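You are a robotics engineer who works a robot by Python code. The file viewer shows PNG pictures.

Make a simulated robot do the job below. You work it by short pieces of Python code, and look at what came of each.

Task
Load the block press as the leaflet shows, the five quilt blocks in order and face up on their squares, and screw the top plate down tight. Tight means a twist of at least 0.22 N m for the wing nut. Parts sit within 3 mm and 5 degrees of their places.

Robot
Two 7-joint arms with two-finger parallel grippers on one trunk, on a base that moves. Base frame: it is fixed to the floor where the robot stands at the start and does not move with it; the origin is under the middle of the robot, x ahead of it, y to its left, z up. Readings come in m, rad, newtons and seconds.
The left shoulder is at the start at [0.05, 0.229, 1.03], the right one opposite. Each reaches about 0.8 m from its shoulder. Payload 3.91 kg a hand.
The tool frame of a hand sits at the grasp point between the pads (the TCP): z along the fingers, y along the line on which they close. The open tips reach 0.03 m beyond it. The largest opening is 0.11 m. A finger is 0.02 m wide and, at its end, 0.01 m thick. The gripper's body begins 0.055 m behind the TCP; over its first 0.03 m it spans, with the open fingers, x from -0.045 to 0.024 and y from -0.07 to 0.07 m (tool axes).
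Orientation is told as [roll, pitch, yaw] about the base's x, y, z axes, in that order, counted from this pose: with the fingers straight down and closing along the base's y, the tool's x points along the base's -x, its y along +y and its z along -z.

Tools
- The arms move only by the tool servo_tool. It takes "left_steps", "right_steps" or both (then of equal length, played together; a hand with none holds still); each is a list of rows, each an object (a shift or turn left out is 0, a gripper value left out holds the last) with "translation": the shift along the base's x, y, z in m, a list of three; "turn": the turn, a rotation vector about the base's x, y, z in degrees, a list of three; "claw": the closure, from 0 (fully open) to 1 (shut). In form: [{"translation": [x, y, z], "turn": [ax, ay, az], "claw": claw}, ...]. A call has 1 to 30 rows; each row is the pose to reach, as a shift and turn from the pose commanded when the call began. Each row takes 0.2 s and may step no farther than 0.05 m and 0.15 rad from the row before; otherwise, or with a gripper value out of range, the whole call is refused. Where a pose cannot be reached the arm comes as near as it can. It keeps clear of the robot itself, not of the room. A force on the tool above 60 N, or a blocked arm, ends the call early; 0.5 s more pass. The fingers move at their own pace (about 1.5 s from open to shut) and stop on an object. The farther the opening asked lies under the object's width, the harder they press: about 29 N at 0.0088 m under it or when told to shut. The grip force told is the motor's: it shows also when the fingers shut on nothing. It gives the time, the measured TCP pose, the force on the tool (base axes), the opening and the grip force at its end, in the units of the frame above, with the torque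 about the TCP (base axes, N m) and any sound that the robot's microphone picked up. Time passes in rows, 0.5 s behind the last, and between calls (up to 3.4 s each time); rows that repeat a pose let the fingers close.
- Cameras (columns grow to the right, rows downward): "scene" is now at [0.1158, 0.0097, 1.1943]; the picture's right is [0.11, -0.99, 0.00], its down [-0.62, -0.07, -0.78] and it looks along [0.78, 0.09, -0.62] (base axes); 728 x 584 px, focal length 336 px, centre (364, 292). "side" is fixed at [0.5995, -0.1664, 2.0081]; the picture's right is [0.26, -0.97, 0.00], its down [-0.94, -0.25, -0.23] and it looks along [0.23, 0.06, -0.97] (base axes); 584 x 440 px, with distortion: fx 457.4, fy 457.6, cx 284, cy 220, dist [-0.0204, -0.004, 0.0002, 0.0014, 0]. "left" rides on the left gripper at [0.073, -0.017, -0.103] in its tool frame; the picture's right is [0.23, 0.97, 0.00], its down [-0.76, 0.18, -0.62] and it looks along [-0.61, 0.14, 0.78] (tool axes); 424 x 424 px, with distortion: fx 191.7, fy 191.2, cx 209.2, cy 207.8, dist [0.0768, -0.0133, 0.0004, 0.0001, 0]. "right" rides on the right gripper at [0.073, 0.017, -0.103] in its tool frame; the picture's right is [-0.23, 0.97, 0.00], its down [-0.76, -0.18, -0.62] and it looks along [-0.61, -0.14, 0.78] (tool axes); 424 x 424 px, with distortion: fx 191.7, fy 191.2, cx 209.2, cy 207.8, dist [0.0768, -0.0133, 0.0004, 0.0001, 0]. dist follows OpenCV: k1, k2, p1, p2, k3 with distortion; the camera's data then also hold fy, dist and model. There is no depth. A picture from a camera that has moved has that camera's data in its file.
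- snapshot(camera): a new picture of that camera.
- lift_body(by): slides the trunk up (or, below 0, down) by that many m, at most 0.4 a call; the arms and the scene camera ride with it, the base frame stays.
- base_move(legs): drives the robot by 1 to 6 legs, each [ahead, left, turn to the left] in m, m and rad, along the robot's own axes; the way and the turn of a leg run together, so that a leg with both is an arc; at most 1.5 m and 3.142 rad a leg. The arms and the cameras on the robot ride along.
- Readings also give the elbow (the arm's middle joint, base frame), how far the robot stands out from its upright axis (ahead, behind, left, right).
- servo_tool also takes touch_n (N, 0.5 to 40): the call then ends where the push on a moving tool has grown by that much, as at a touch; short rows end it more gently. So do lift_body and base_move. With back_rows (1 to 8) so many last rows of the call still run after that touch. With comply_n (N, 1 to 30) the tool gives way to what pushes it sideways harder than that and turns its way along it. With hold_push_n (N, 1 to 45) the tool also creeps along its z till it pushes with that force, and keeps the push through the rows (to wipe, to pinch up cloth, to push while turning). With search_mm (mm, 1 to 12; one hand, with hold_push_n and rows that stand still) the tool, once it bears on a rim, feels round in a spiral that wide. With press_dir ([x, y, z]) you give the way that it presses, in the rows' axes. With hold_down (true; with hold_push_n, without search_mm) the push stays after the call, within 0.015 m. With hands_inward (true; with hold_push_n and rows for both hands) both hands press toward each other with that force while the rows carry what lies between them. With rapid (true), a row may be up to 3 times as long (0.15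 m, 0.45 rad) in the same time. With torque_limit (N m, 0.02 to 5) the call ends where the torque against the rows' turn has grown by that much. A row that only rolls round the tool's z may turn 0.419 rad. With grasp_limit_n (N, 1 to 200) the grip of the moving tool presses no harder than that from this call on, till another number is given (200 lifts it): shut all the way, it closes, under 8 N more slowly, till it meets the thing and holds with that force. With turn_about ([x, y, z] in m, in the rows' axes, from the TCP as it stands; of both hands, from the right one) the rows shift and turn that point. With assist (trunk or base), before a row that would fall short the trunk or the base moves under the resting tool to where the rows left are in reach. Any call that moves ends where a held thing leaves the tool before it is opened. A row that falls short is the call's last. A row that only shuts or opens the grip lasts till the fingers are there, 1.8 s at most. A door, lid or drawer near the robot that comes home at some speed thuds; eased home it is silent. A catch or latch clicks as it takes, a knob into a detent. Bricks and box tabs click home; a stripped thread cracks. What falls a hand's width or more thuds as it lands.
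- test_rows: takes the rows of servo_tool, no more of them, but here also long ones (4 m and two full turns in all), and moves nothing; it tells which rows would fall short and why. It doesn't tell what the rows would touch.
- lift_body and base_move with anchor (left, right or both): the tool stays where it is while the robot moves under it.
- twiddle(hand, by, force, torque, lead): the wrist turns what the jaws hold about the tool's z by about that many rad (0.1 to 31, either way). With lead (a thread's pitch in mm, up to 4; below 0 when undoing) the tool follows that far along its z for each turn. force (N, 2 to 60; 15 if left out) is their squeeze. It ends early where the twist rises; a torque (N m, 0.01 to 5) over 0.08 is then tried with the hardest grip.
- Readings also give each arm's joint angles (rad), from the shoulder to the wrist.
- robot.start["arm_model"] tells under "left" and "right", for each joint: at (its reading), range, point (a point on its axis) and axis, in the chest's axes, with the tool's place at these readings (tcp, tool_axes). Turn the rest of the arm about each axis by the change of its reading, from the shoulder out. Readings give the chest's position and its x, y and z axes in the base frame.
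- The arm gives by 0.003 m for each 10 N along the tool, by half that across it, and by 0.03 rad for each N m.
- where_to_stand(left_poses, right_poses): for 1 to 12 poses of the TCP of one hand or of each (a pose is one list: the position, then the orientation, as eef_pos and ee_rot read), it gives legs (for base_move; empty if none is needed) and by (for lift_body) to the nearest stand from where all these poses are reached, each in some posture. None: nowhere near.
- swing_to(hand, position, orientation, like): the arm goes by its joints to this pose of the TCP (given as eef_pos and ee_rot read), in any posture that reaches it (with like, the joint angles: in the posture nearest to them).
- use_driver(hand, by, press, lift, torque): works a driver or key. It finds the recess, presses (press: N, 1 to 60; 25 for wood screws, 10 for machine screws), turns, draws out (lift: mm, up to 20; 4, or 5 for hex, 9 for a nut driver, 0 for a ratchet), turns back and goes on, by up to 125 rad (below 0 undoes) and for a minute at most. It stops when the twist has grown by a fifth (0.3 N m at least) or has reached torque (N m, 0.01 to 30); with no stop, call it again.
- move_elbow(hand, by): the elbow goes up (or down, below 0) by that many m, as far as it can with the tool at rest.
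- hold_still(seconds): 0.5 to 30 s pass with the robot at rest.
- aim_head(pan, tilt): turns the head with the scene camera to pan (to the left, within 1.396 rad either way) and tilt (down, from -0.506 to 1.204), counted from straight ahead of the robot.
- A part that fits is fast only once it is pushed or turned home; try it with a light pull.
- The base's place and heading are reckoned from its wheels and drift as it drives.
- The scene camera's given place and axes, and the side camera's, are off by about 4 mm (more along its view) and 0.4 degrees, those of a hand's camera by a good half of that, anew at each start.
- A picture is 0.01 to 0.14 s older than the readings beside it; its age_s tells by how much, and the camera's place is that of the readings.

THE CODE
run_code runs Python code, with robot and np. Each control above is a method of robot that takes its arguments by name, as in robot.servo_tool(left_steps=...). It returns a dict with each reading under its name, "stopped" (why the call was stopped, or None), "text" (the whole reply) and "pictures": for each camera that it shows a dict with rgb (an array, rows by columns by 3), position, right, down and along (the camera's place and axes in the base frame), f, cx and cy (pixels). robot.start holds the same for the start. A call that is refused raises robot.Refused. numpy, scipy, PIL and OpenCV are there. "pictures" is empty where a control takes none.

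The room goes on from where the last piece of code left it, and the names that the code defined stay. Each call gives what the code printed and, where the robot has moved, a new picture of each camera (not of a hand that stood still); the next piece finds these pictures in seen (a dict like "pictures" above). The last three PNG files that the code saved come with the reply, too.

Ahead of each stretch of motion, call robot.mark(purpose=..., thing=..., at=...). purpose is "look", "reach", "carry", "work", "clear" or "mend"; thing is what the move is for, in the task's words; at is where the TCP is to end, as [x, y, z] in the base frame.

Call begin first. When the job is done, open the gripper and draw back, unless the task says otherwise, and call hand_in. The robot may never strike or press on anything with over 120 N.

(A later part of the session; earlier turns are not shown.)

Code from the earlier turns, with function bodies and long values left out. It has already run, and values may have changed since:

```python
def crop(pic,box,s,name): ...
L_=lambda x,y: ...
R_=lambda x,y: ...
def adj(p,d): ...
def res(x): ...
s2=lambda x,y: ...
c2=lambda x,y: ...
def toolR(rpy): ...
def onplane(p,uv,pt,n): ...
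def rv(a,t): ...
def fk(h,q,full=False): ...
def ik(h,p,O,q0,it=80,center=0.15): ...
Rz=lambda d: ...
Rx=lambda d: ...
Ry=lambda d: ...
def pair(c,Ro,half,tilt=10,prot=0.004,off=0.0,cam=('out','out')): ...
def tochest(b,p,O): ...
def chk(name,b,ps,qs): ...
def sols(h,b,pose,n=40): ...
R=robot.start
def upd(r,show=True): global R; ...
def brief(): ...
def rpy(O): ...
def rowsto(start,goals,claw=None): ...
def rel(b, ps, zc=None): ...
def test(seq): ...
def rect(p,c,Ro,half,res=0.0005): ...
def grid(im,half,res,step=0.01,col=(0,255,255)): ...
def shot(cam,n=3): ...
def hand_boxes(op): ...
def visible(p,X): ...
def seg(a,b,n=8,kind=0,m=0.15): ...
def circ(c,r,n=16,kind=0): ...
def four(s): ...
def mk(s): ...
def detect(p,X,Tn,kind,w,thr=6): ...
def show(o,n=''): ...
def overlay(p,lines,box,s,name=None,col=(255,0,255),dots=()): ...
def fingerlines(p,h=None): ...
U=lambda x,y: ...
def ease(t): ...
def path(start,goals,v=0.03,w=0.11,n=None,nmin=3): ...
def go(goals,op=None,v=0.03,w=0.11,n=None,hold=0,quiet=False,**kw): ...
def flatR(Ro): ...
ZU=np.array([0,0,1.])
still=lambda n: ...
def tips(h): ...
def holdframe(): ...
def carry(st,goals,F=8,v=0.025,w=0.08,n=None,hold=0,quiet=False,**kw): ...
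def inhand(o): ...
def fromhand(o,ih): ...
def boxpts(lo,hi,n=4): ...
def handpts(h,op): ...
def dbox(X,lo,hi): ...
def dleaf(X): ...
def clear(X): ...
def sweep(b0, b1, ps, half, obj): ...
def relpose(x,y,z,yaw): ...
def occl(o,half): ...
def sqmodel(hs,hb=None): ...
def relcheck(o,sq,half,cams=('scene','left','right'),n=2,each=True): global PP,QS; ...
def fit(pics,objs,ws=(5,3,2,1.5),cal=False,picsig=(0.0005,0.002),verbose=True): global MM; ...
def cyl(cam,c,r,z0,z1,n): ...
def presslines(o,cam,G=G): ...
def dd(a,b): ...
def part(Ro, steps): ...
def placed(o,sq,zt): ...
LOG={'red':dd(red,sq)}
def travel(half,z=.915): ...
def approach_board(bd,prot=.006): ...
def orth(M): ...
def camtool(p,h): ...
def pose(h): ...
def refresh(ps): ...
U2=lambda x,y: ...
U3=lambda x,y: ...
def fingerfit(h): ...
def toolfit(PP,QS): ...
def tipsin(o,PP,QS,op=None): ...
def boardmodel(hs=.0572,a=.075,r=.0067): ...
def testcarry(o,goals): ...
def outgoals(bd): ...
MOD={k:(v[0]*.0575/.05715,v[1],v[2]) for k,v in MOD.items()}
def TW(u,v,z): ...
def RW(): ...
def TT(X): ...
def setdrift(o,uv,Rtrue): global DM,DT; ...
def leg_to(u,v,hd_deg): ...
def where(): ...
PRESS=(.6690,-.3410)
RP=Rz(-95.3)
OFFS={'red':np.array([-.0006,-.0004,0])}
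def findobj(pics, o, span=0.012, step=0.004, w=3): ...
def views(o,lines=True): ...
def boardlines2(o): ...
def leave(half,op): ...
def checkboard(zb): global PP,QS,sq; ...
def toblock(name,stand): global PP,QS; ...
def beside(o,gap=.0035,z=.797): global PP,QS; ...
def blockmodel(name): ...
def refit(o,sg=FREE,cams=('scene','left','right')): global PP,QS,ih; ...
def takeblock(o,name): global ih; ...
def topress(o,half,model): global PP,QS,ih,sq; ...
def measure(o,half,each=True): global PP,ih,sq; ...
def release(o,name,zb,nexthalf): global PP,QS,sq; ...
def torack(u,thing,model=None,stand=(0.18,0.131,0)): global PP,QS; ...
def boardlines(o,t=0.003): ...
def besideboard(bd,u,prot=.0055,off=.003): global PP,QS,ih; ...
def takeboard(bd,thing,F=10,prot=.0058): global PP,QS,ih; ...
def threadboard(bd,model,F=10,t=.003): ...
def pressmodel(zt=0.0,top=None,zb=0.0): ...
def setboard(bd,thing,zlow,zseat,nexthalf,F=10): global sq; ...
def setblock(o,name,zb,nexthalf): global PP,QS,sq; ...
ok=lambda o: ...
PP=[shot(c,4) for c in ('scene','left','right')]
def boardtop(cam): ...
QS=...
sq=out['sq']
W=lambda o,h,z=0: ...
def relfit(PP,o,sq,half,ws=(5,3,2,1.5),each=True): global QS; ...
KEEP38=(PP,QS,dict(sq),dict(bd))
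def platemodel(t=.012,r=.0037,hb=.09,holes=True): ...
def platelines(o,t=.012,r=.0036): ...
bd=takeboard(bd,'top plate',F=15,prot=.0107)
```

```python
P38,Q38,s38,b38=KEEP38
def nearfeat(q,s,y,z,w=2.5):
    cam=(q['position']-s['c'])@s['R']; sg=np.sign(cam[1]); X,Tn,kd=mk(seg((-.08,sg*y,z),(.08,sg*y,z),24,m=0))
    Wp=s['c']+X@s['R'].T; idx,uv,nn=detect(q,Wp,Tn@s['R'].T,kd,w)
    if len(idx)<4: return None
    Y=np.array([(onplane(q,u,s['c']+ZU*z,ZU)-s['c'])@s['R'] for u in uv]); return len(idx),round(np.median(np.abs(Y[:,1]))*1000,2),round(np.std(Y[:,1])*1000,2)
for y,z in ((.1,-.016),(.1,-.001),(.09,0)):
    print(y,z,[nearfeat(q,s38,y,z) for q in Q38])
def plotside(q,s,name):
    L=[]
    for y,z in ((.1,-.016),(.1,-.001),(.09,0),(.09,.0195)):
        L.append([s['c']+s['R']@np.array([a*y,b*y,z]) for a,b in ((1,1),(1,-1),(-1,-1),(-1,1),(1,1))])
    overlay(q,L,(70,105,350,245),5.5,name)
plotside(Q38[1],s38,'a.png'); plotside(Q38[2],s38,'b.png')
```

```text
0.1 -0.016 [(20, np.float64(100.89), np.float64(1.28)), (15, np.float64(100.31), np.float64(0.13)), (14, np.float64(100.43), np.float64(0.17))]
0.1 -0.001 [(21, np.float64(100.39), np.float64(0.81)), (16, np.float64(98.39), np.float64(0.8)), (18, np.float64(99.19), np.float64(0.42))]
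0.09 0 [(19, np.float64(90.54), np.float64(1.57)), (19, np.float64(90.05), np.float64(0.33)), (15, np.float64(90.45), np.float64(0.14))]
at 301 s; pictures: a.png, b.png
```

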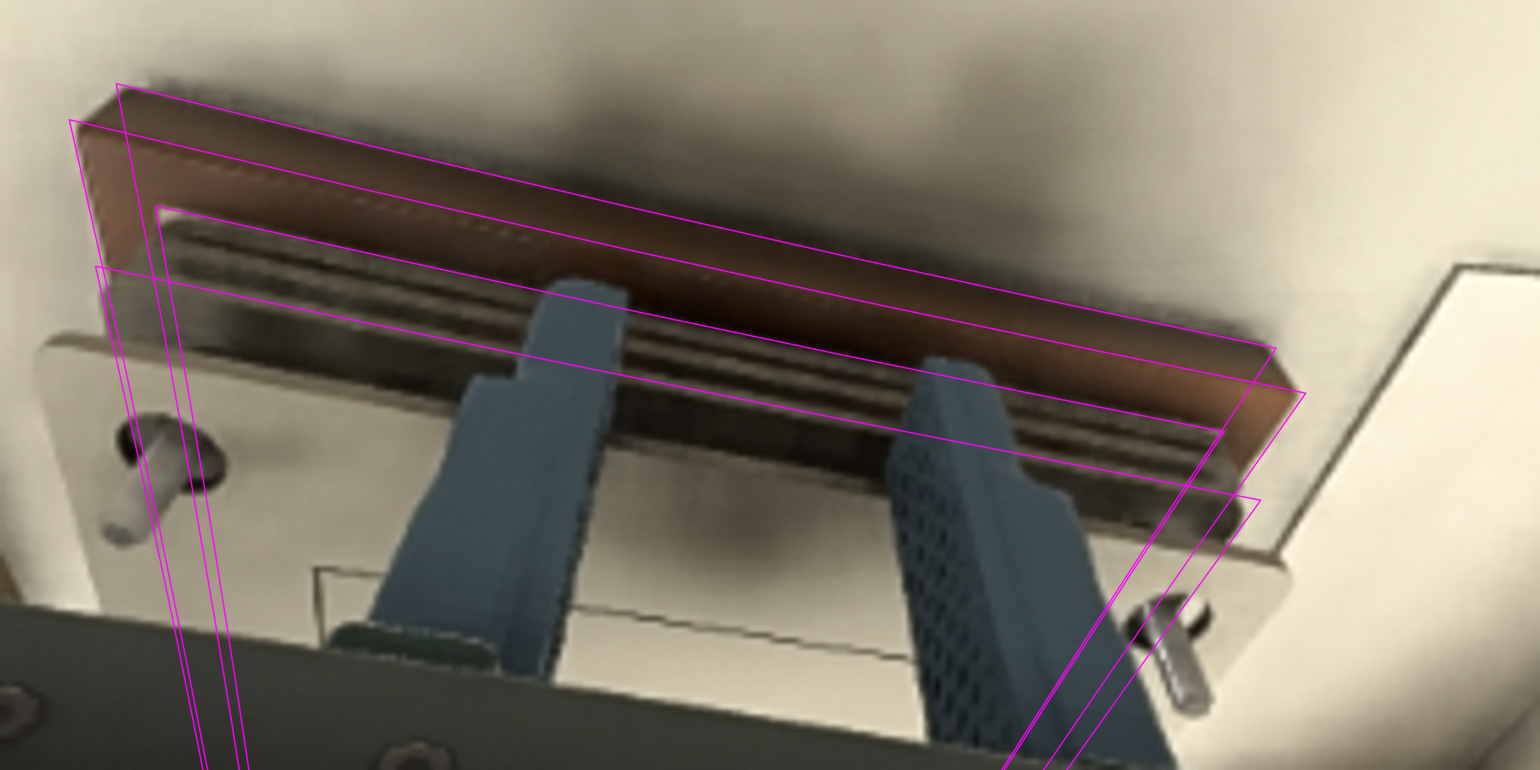

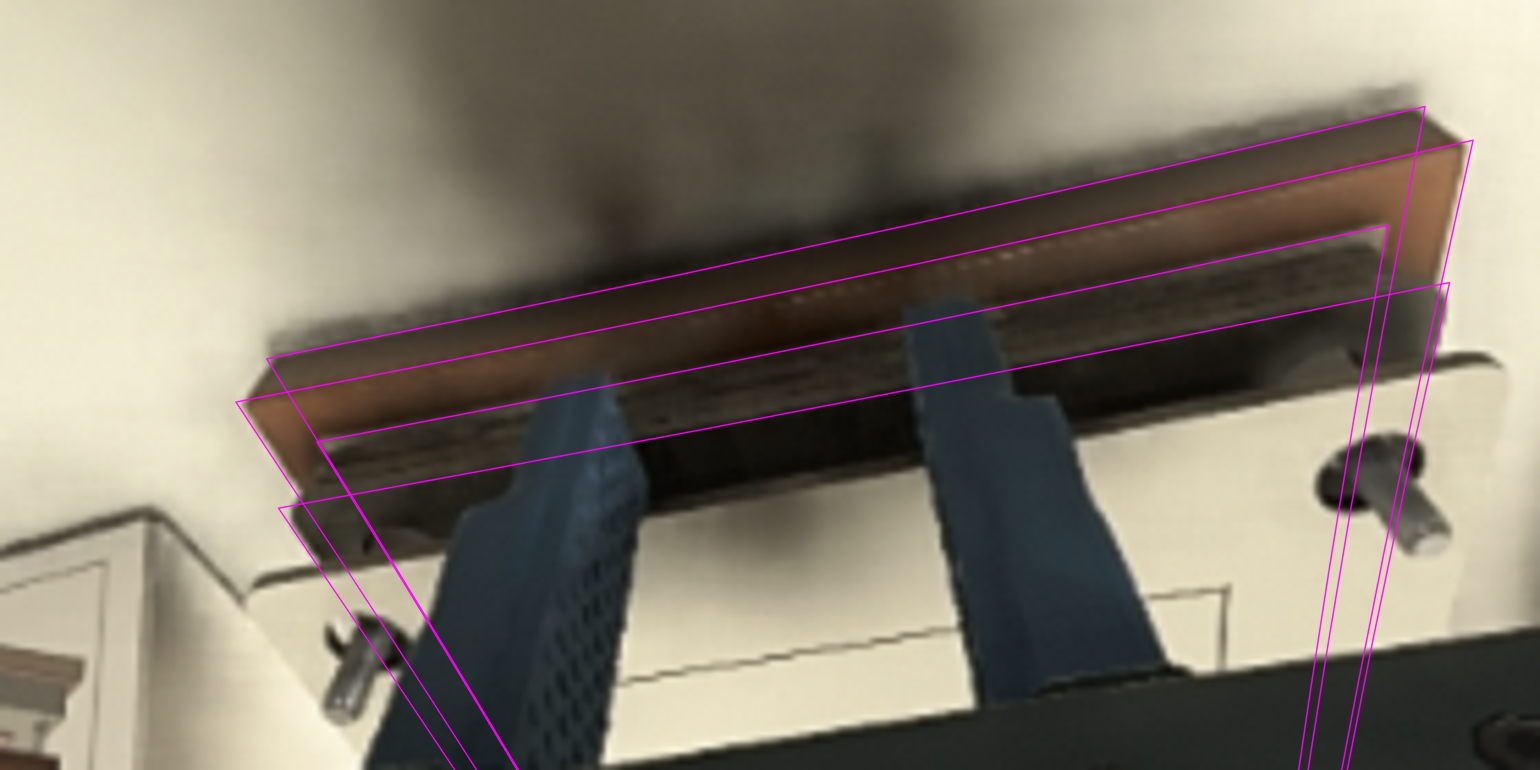

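```python
def raybox(cam,X,lo,hi):
    d=X-cam
    with np.errstate(divide='ignore',invalid='ignore'):
        t1=(np.array(lo)-cam)/d; t2=(np.array(hi)-cam)/d
    tn=np.minimum(t1,t2).max(1); tf=np.maximum(t1,t2).min(1); return (tn<tf)&(tf>0)&(tn<0.995)
def occl(o,half):
    t=o.get('t',.003)
    def m(q,X): return ~raybox((q['position']-o['c'])@o['R'],(X-o['c'])@o['R'],(-half-.002,-half-.002,-t-.001),(half+.002,half+.002,.0005))
    return m
def pressfull(ztop,top=None,zt=0,rod=(.033,.052)):
    def m(cam):
        s=[]
        for k in range(4):
            Rk=Rz(90*k); e=cam@(Rk@[1.,0,0]); f=[]
            if e<.097: f=seg((.0995,-.097,-.001),(.0995,.097,-.001),26,m=0)
            elif e>.12: f=seg((.1003,-.095,-.016),(.1003,.095,-.016),20,m=0)+seg((.0902,-.088,0),(.0902,.088,0),20,m=0)
            s+=[(Rk@x,Rk@t,kd) for x,t,kd in f]
        X,Tn,kd=mk(s); k=~raybox(cam,X,(-.0915,-.0915,.0032),(.0915,.0915,ztop+.001)); X,Tn,kd=X[k],Tn[k],kd[k]
        s=[]
        for sx in (1,-1):
            for sy in (1,-1): s+=cyl(cam,(sx*.075,sy*.075),.003,*rod,10)
        if s: a,b,c=mk(s); X,Tn,kd=np.r_[X,a],np.r_[Tn,b],np.r_[kd,c]
        if top in MOD: X=np.r_[X,MOD[top][0]+ZU*zt+OFFS.get(top,0)]; Tn=np.r_[Tn,MOD[top][1]]; kd=np.r_[kd,MOD[top][2]]
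        return X,Tn,kd
    return m
bd['t']=.012
bd=topress(bd,.09,pressfull(.026,'pink',.029))
carry((bd['c'],bd['R']),[(sq['c']+ZU*.095,sq['R']),(sq['c']+ZU*.073,sq['R'])],F=15,v=0.02,w=0.06)
bd=measure(bd,.09)
def pviews():
    L=platelines(bd)+[l for i,l in enumerate(presslines(sq,0)[:12]) if i%3]
    for y,z in ((.1003,-.016),(.0995,-.001),(.09,0)): L.append([sq['c']+sq['R']@np.array([a*y,b*y,z]) for a,b in ((1,1),(1,-1),(-1,-1),(-1,1),(1,1))])
    overlay(QS[1],L,(65,100,325,250),6,'a.png'); overlay(QS[2],L,(100,100,360,250),6,'b.png'); overlay(QS[0],L,(200,280,380,435),8,'c.png')
pviews()
```

```text
None [12.7, 9.9, -1.2] [-13.6, -8.6, -2.0]
  fit: s/o:62@0.13 l/o:45@0.15 r/o:39@0.18
 c(table) [ 0.5795 -0.3675  0.9065] rpy(table,deg) [  0.38  -0.54 -67.49]
   in hand: mm [-2.3  0.7 11.6] deg [ 0.39  0.64 -0.19]
   tips left [[26.6, 90.3, -12.0], [-23.6, 90.2, -12.6]]
   tips right [[-21.6, -91.6, -11.2], [28.7, -91.6, -10.7]]
   coarse [(114, 4, 4), (110, 0, 4), (100, -4, 4)]
  fit: s/sq:62@0.10 l/sq:79@0.17 r/sq:24@0.09
press c(table) [ 0.6302 -0.3776  0.7981] rpy(table,deg) [   0.     0.  -100.2]
   drift [-12.   16.6   0. ] -4.9
stand (true table frame) [ 0.1563 -0.1692] -33.0
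t 315.2 stopped None base [0.1719, -0.1221, -0.396] chest z 1.0669
  left [ 0.8069 -0.1881  0.8904] [ 0.008 -0.054 -3.054] F [14.5, 1.5, -0.5] T [0.05, -0.43, 0.15] op 0.0402 0.9 
      q [1.613, 0.363, -1.618, 0.871, 1.67, -1.595, -2.149] elb [0.616, 0.0379, 1.0796]
  right [ 0.605  -0.2082  0.8894] [-0.015 -0.032  0.09 ] F [-14.2, -0.8, -1.4] T [-0.05, 0.39, -0.09] op 0.0401 0.0 
      q [1.4, -0.038, -1.321, 1.401, 1.318, -1.78, 0.899] elb [0.4252, -0.4408, 1.0218]
  extra: []
  fit: s/o:76@0.14 s/sq:63@0.10 l/o:45@0.25 l/sq:46@0.11 r/o:37@0.21 r/sq:43@0.11
held c(table) [ 0.6303 -0.3733  0.8704] rpy(table,deg) [   1.57    0.19 -100.18]
press c(table) [ 0.6304 -0.3778  0.7975] rpy(table,deg) [  0.01  -0.01 -99.99]
  held in press frame [-4.3 -0.9 72.8] [ 1.56  0.2  -0.18]
     scene [-4.2 -0.9 72.7] [ 1.58  0.17 -0.35] cam shift [-0.1 -0.6 -0.5]
     left [-4.3 -1.2 72.6] [ 1.54  0.18 -0.19] cam shift [ 0.5 -0.2 -0.6]
     right [-4.6 -0.8 72.8] [ 1.57  0.19 -0.1 ] cam shift [-0.5  0.3  0.8]
   in hand: mm [-3.3  0.6  9.6] deg [ 1.34  0.71 -1.37]
at 315 s; pictures: scene, right, left, side, a.png, b.png, c.png
```

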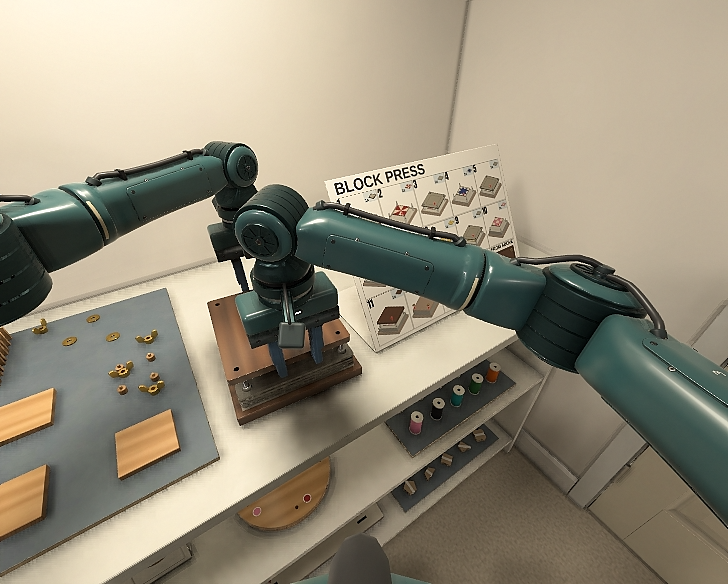

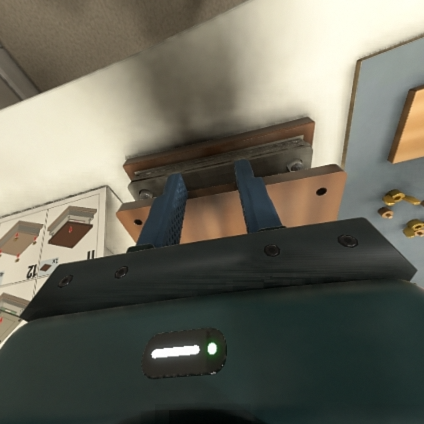

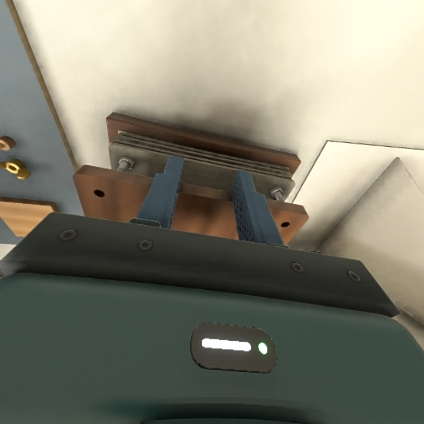

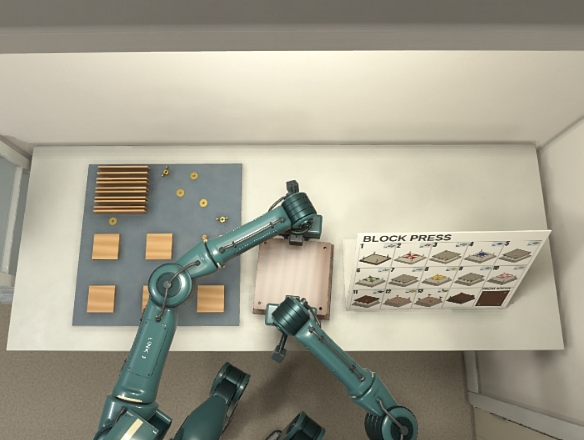

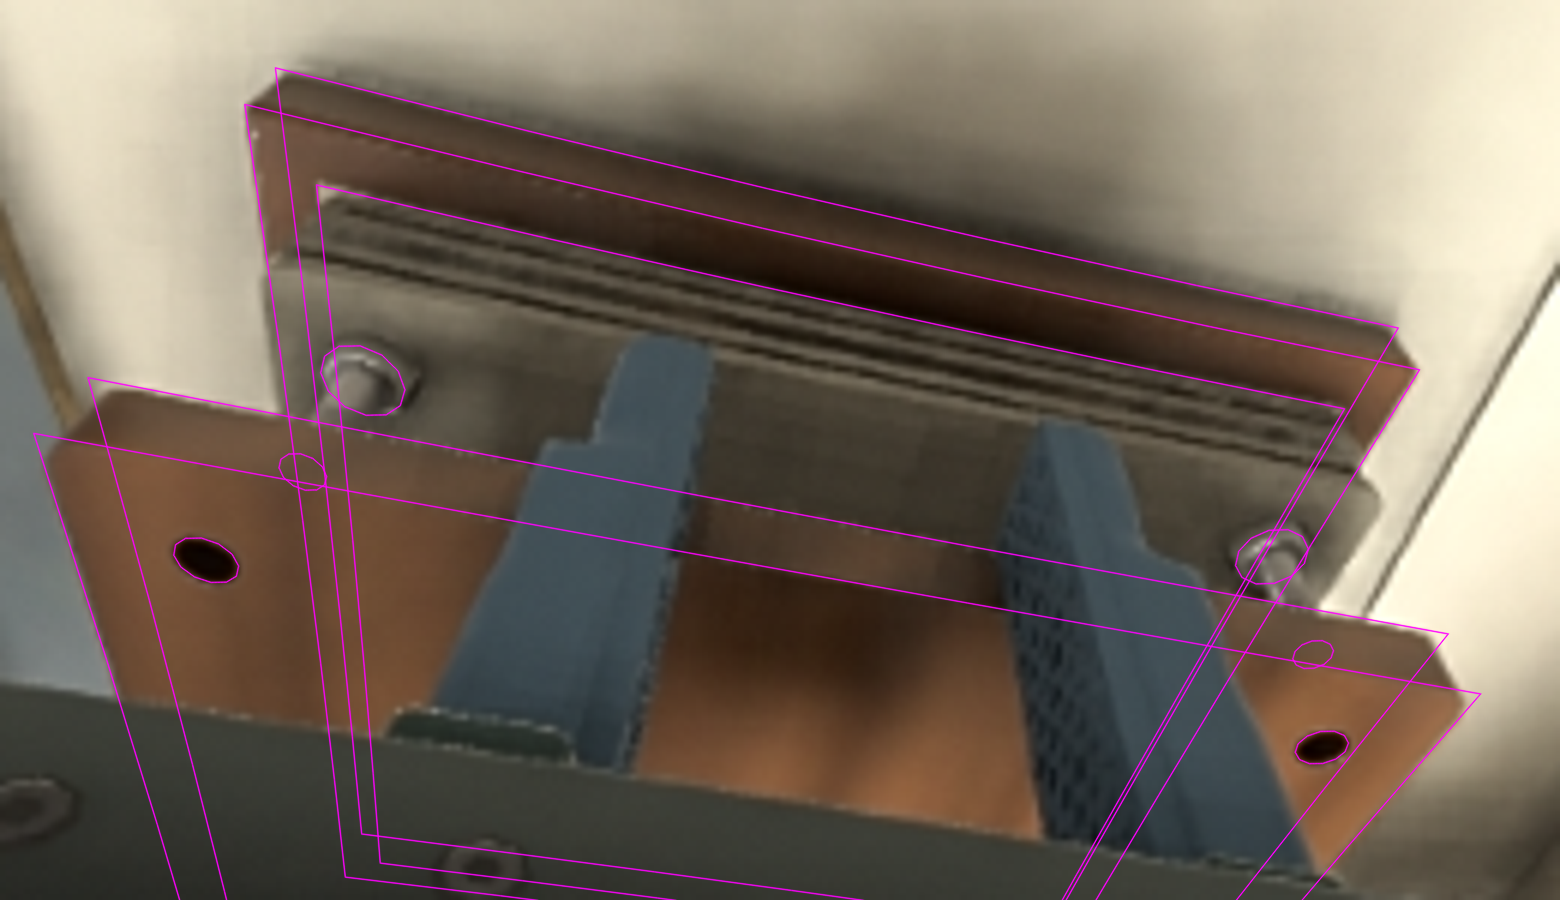

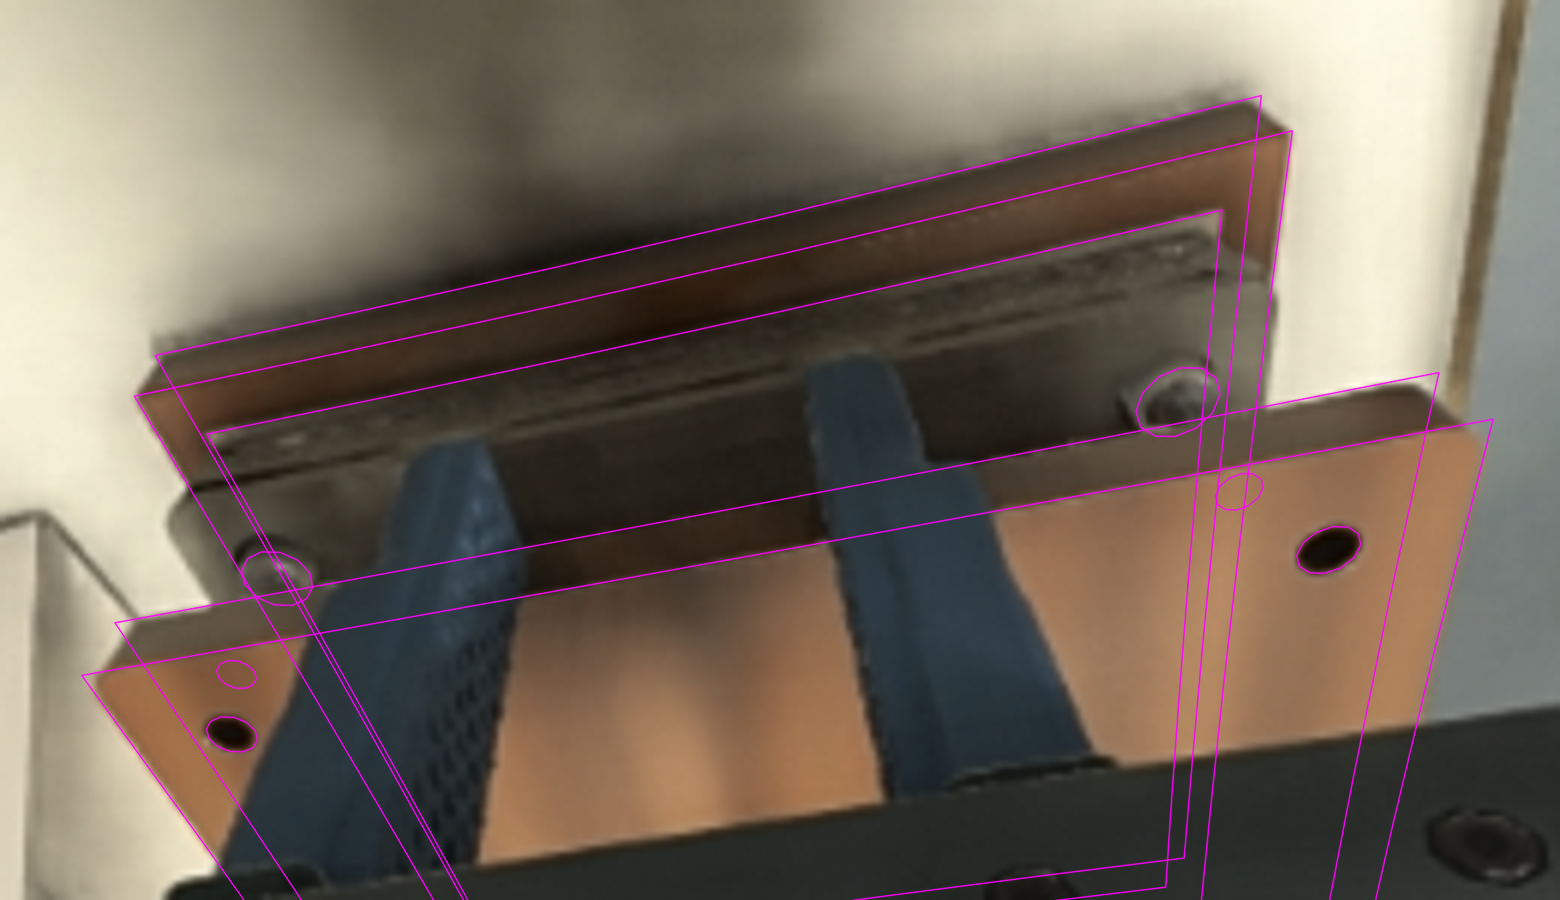

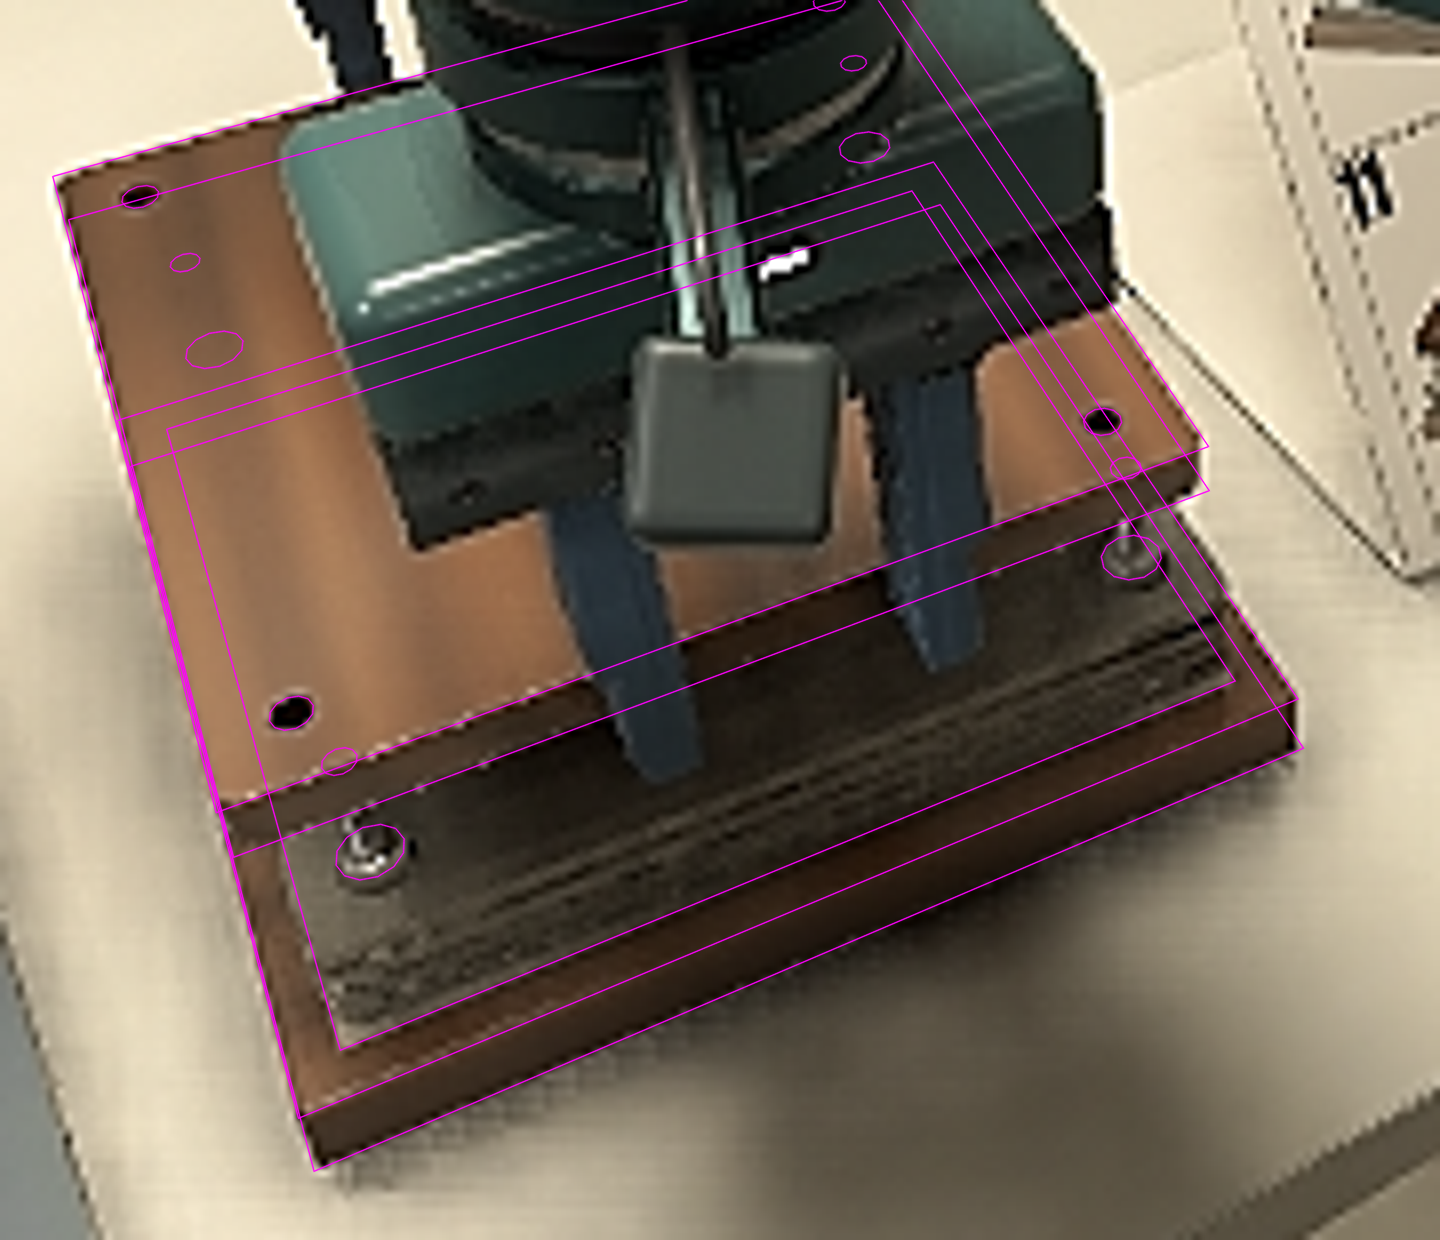

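```python
tipsin(bd,PP,QS)
carry((bd['c'],bd['R']),[(sq['c']+ZU*.0705,sq['R'])],F=15,n=4,quiet=True); print(R['left_wrist_force'],R['right_wrist_force'],R['stopped'])
bd=measure(bd,.09); tipsin(bd,PP,QS)
```

```text
tips left [[26.6, 90.0, -12.0], [-23.6, 90.0, -12.6]]
   tips right [[-19.8, -91.4, -6.9], [30.3, -91.3, -6.2]]
[14.2, 0.9, -2.0] [-14.4, -1.2, -1.5] None
  fit: s/o:74@0.16 s/sq:74@0.08 l/o:43@0.16 l/sq:40@0.15 r/o:35@0.25 r/sq:44@0.10
held c(table) [ 0.6304 -0.3762  0.8672] rpy(table,deg) [  -0.1    -0.27 -100.34]
press c(table) [ 0.6305 -0.3772  0.7974] rpy(table,deg) [  -0.01    0.02 -100.01]
  held in press frame [-1.1 -0.3 69.8] [-0.09 -0.29 -0.32]
     scene [-1.  -0.2 69.8] [-0.07 -0.29 -0.39] cam shift [-0.   0.1 -0.6]
     left [-1.1 -0.5 69.8] [-0.1  -0.31 -0.33] cam shift [ 0.4 -0.1  0.7]
     right [-1.  -0.2 69.7] [-0.08 -0.3  -0.25] cam shift [-0.4  0.1  0.1]
   in hand: mm [-3.2  0.3 10. ] deg [ 2.01  0.55 -1.26]
   tips left [[26.6, 90.1, -12.1], [-23.6, 90.0, -12.5]]
   tips right [[-19.8, -91.4, -6.9], [30.2, -91.2, -6.3]]
at 316 s; pictures: scene, right, left, side
```

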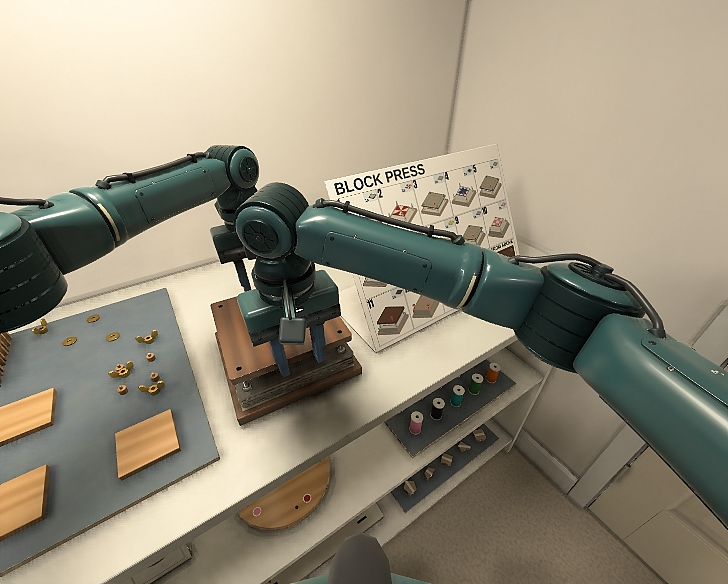

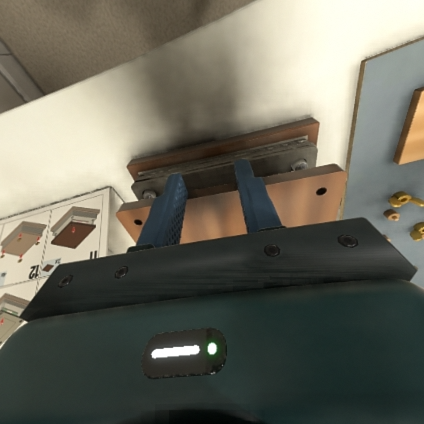

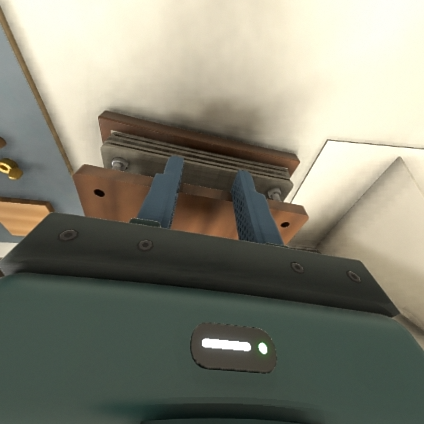

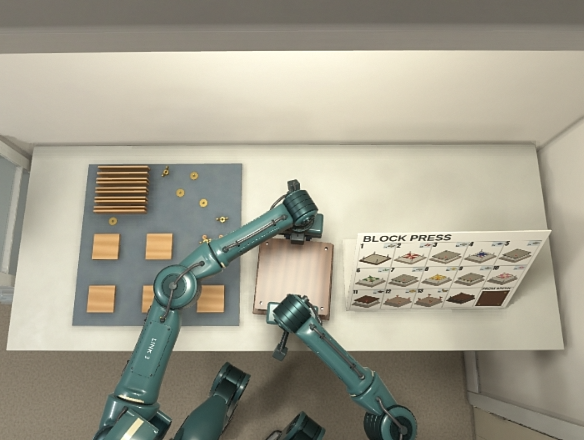

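```python
carry((bd['c'],bd['R']),[(sq['c']+ZU*.0685,sq['R'])],F=15,n=3,quiet=True); print(R['left_wrist_force'],R['right_wrist_force'],R['stopped'])
bd=measure(bd,.09)
```

```text
[15.6, 1.2, -1.5] [-15.4, -1.7, -0.5] None
  fit: s/o:78@0.19 s/sq:66@0.06 l/o:42@0.20 l/sq:42@0.22 r/o:39@0.22 r/sq:43@0.11
held c(table) [ 0.6306 -0.3777  0.8664] rpy(table,deg) [  0.07   0.06 -99.92]
press c(table) [ 0.6308 -0.3769  0.7975] rpy(table,deg) [  0.03   0.01 -99.96]
  held in press frame [ 0.8  0.  69. ] [0.05 0.05 0.04]
     scene [ 0.9  0.2 68.9] [ 0.05  0.02 -0.04] cam shift [-0.3  0.2 -0.6]
     left [ 0.9 -0.2 68.8] [0.01 0.03 0.08] cam shift [ 0.4  0.4 -0.6]
     right [ 0.7  0.1 68.9] [0.05 0.04 0.12] cam shift [-0.4 -0.4  1. ]
   in hand: mm [-3.2  0.5  9.8] deg [ 1.3   0.65 -0.82]
at 317 s; pictures: scene, side
```

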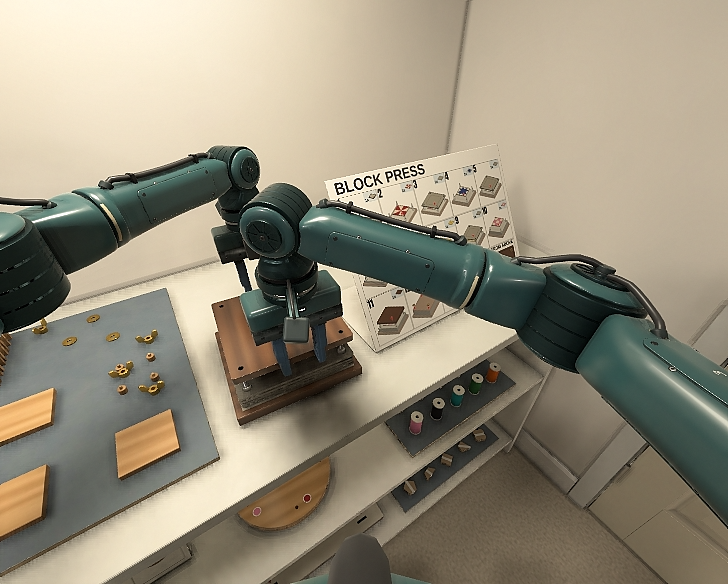

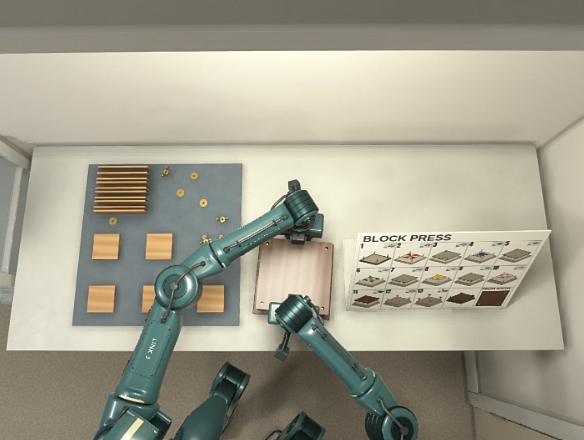

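```python
ex=sq['R'][:,0]
carry((bd['c'],bd['R']),[(sq['c']+ZU*.068+ex*.0001,sq['R']),(sq['c']+ZU*.0635+ex*.0001,sq['R'])],F=15,n=6,hold=1,quiet=True); print(R['left_wrist_force'],R['right_wrist_force'],R['stopped'])
bd=measure(bd,.09); tipsin(bd,PP,QS)
```

```text
[14.5, 0.6, -1.4] [-14.3, -1.4, -0.8] None
  fit: s/o:79@0.18 s/sq:62@0.06 l/o:45@0.22 l/sq:37@0.20 r/o:34@0.16 r/sq:40@0.07
held c(table) [ 0.6299 -0.377   0.8611] rpy(table,deg) [  0.24   0.12 -99.78]
press c(table) [ 0.6298 -0.3769  0.7974] rpy(table,deg) [ -0.02  -0.01 -99.99]
  held in press frame [ 0.1  0.  63.6] [0.26 0.13 0.21]
     scene [ 0.2  0.1 63.6] [0.26 0.12 0.17] cam shift [-0.9  0.2 -0.5]
     left [-0.1 -0.1 63.6] [0.24 0.13 0.12] cam shift [ 0.4 -0.7  0.2]
     right [ 0.   0.1 63.5] [0.28 0.12 0.23] cam shift [-0.1  0.6  0.4]
   in hand: mm [-3.3  0.6  9.7] deg [ 1.85  0.7  -1.68]
   tips left [[26.5, 90.1, -12.0], [-23.6, 90.0, -12.7]]
   tips right [[-19.7, -91.4, -6.5], [30.2, -91.3, -5.9]]
at 319 s; pictures: scene, right, left, side
```

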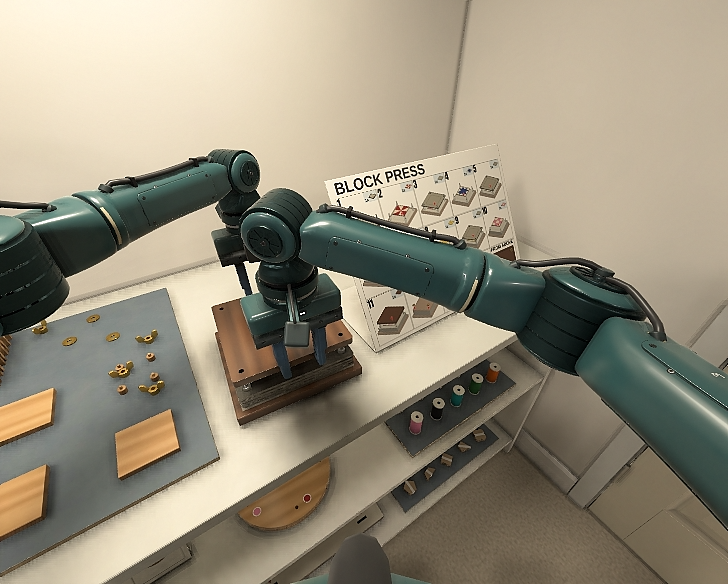

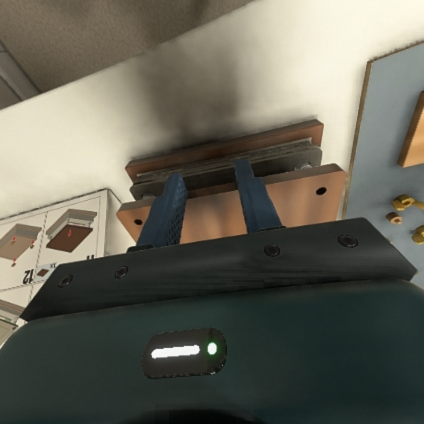

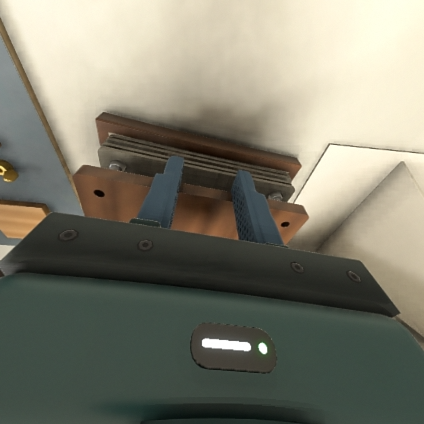

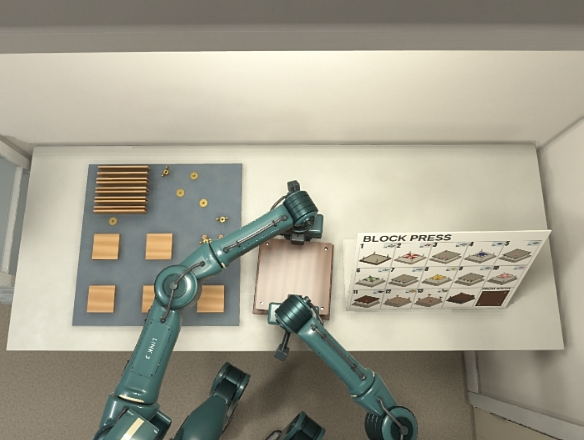

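```python
carry((bd['c'],bd['R']),[(sq['c']+ZU*.0425,sq['R'])],F=15,v=0.004,hold=1,quiet=True); print(R['left_wrist_force'],R['right_wrist_force'],R['stopped'])
sq['model']=pressfull(.026,None,rod=(.044,.053))
bd=measure(bd,.09,each=False); tipsin(bd,PP,QS)
```

```text
[16.4, 0.0, -2.9] [-17.1, -1.5, 3.3] None
  fit: s/o:70@0.14 s/sq:110@0.11 l/o:30@0.33 l/sq:66@0.20 r/o:32@0.08 r/sq:60@0.11
held c(table) [ 0.6305 -0.3775  0.8408] rpy(table,deg) [  0.17  -0.04 -99.9 ]
press c(table) [ 0.6301 -0.3777  0.7975] rpy(table,deg) [  -0.      0.07 -100.  ]
  held in press frame [-0.3  0.3 43.3] [ 0.18 -0.11  0.1 ]
   in hand: mm [-3.   0.8  9.3] deg [ 1.61  0.6  -1.09]
   tips left [[26.4, 89.5, -11.9], [-23.7, 89.4, -12.5]]
   tips right [[-19.9, -91.5, -6.3], [30.1, -91.4, -5.8]]
at 321 s; pictures: scene, right, left, side
```

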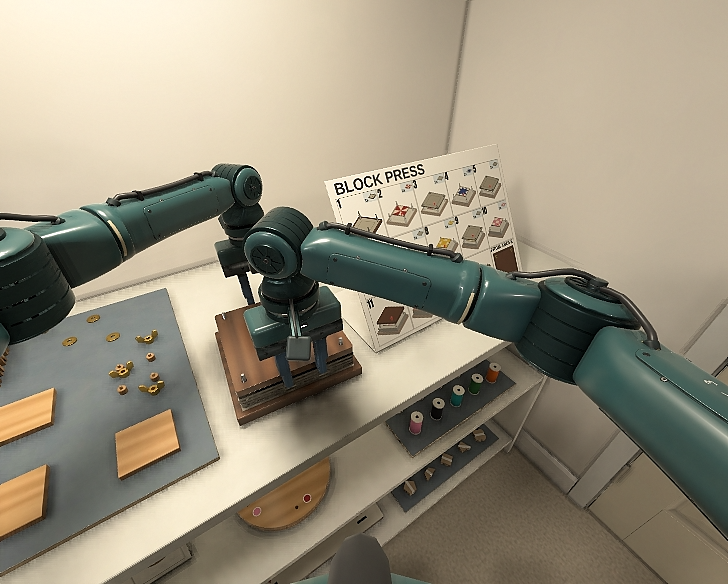

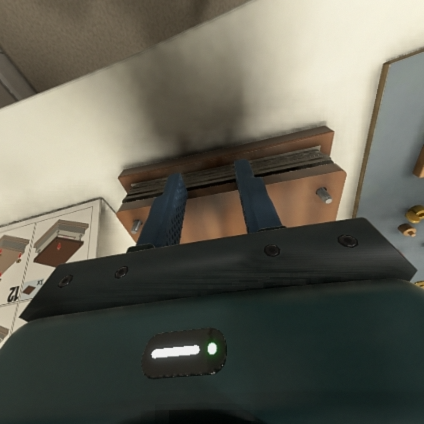

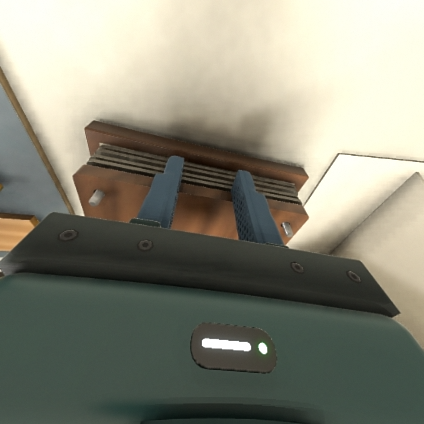

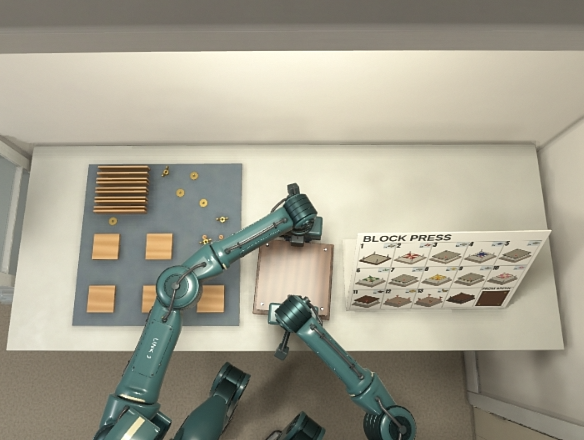

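```python
robot.mark(purpose='clear',thing='top plate',at=list(travel(.095)['left'][0]))
go(part(sq['R'],[(.011,0)]),n=5,quiet=True)
go(part(sq['R'],[(.002,.03),(.003,.07)]),v=0.025,quiet=True)
PP=[shot(c,3) for c in ('scene','left','right')]
o=dict(bd,model=platemodel(holes=False),c=sq['c']+ZU*.0415,R=sq['R'],mask=None,sig=[.001,.001,.003,.02,.02,.01])
out,_,QS=fit(PP,{'o':o,'sq':dict(sq,mask=occl(o,.09),sig=[.003,.003,.0005,.002,.002,.02])},picsig=(.001,.003)); LOG['plate']=dd(out['o'],out['sq']); print(LOG['plate']); sq=out['sq']; bd=out['o']; show(sq); setdrift(sq,PRESS,RP)
crop(PP[1],(80,90,330,230),6,'a.png'); crop(PP[2],(90,90,340,230),6,'b.png'); crop(PP[0],(200,140,420,430),4.5,'c.png')
```

```text
miss left [-4.9 -1.  -2.4] [ 0.26  1.46 -0.68]
   miss right [ 3.5 -1.7  0.9] [-0.48 -1.03 -0.66]
   miss left [-0.5 -0.3  0.3] [ 0.05 -0.02  0.1 ]
   miss right [ 1.  -1.2 -1.9] [-0.04 -0.04 -0.03]
  fit: s/o:44@0.12 s/sq:117@0.14 l/o:37@0.10 l/sq:83@0.17 r/o:32@0.07 r/sq:54@0.08
(array([-0. ,  1.1, 42.1]), array([ 0.17,  0.08, -0.11]))
 c(table) [ 0.63   -0.3777  0.7974] rpy(table,deg) [  0.02   0.03 -99.99]
   drift [-13.   13.9   0. ] -4.69
at 324 s; pictures: scene, right, left, side, a.png, b.png, c.png
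```

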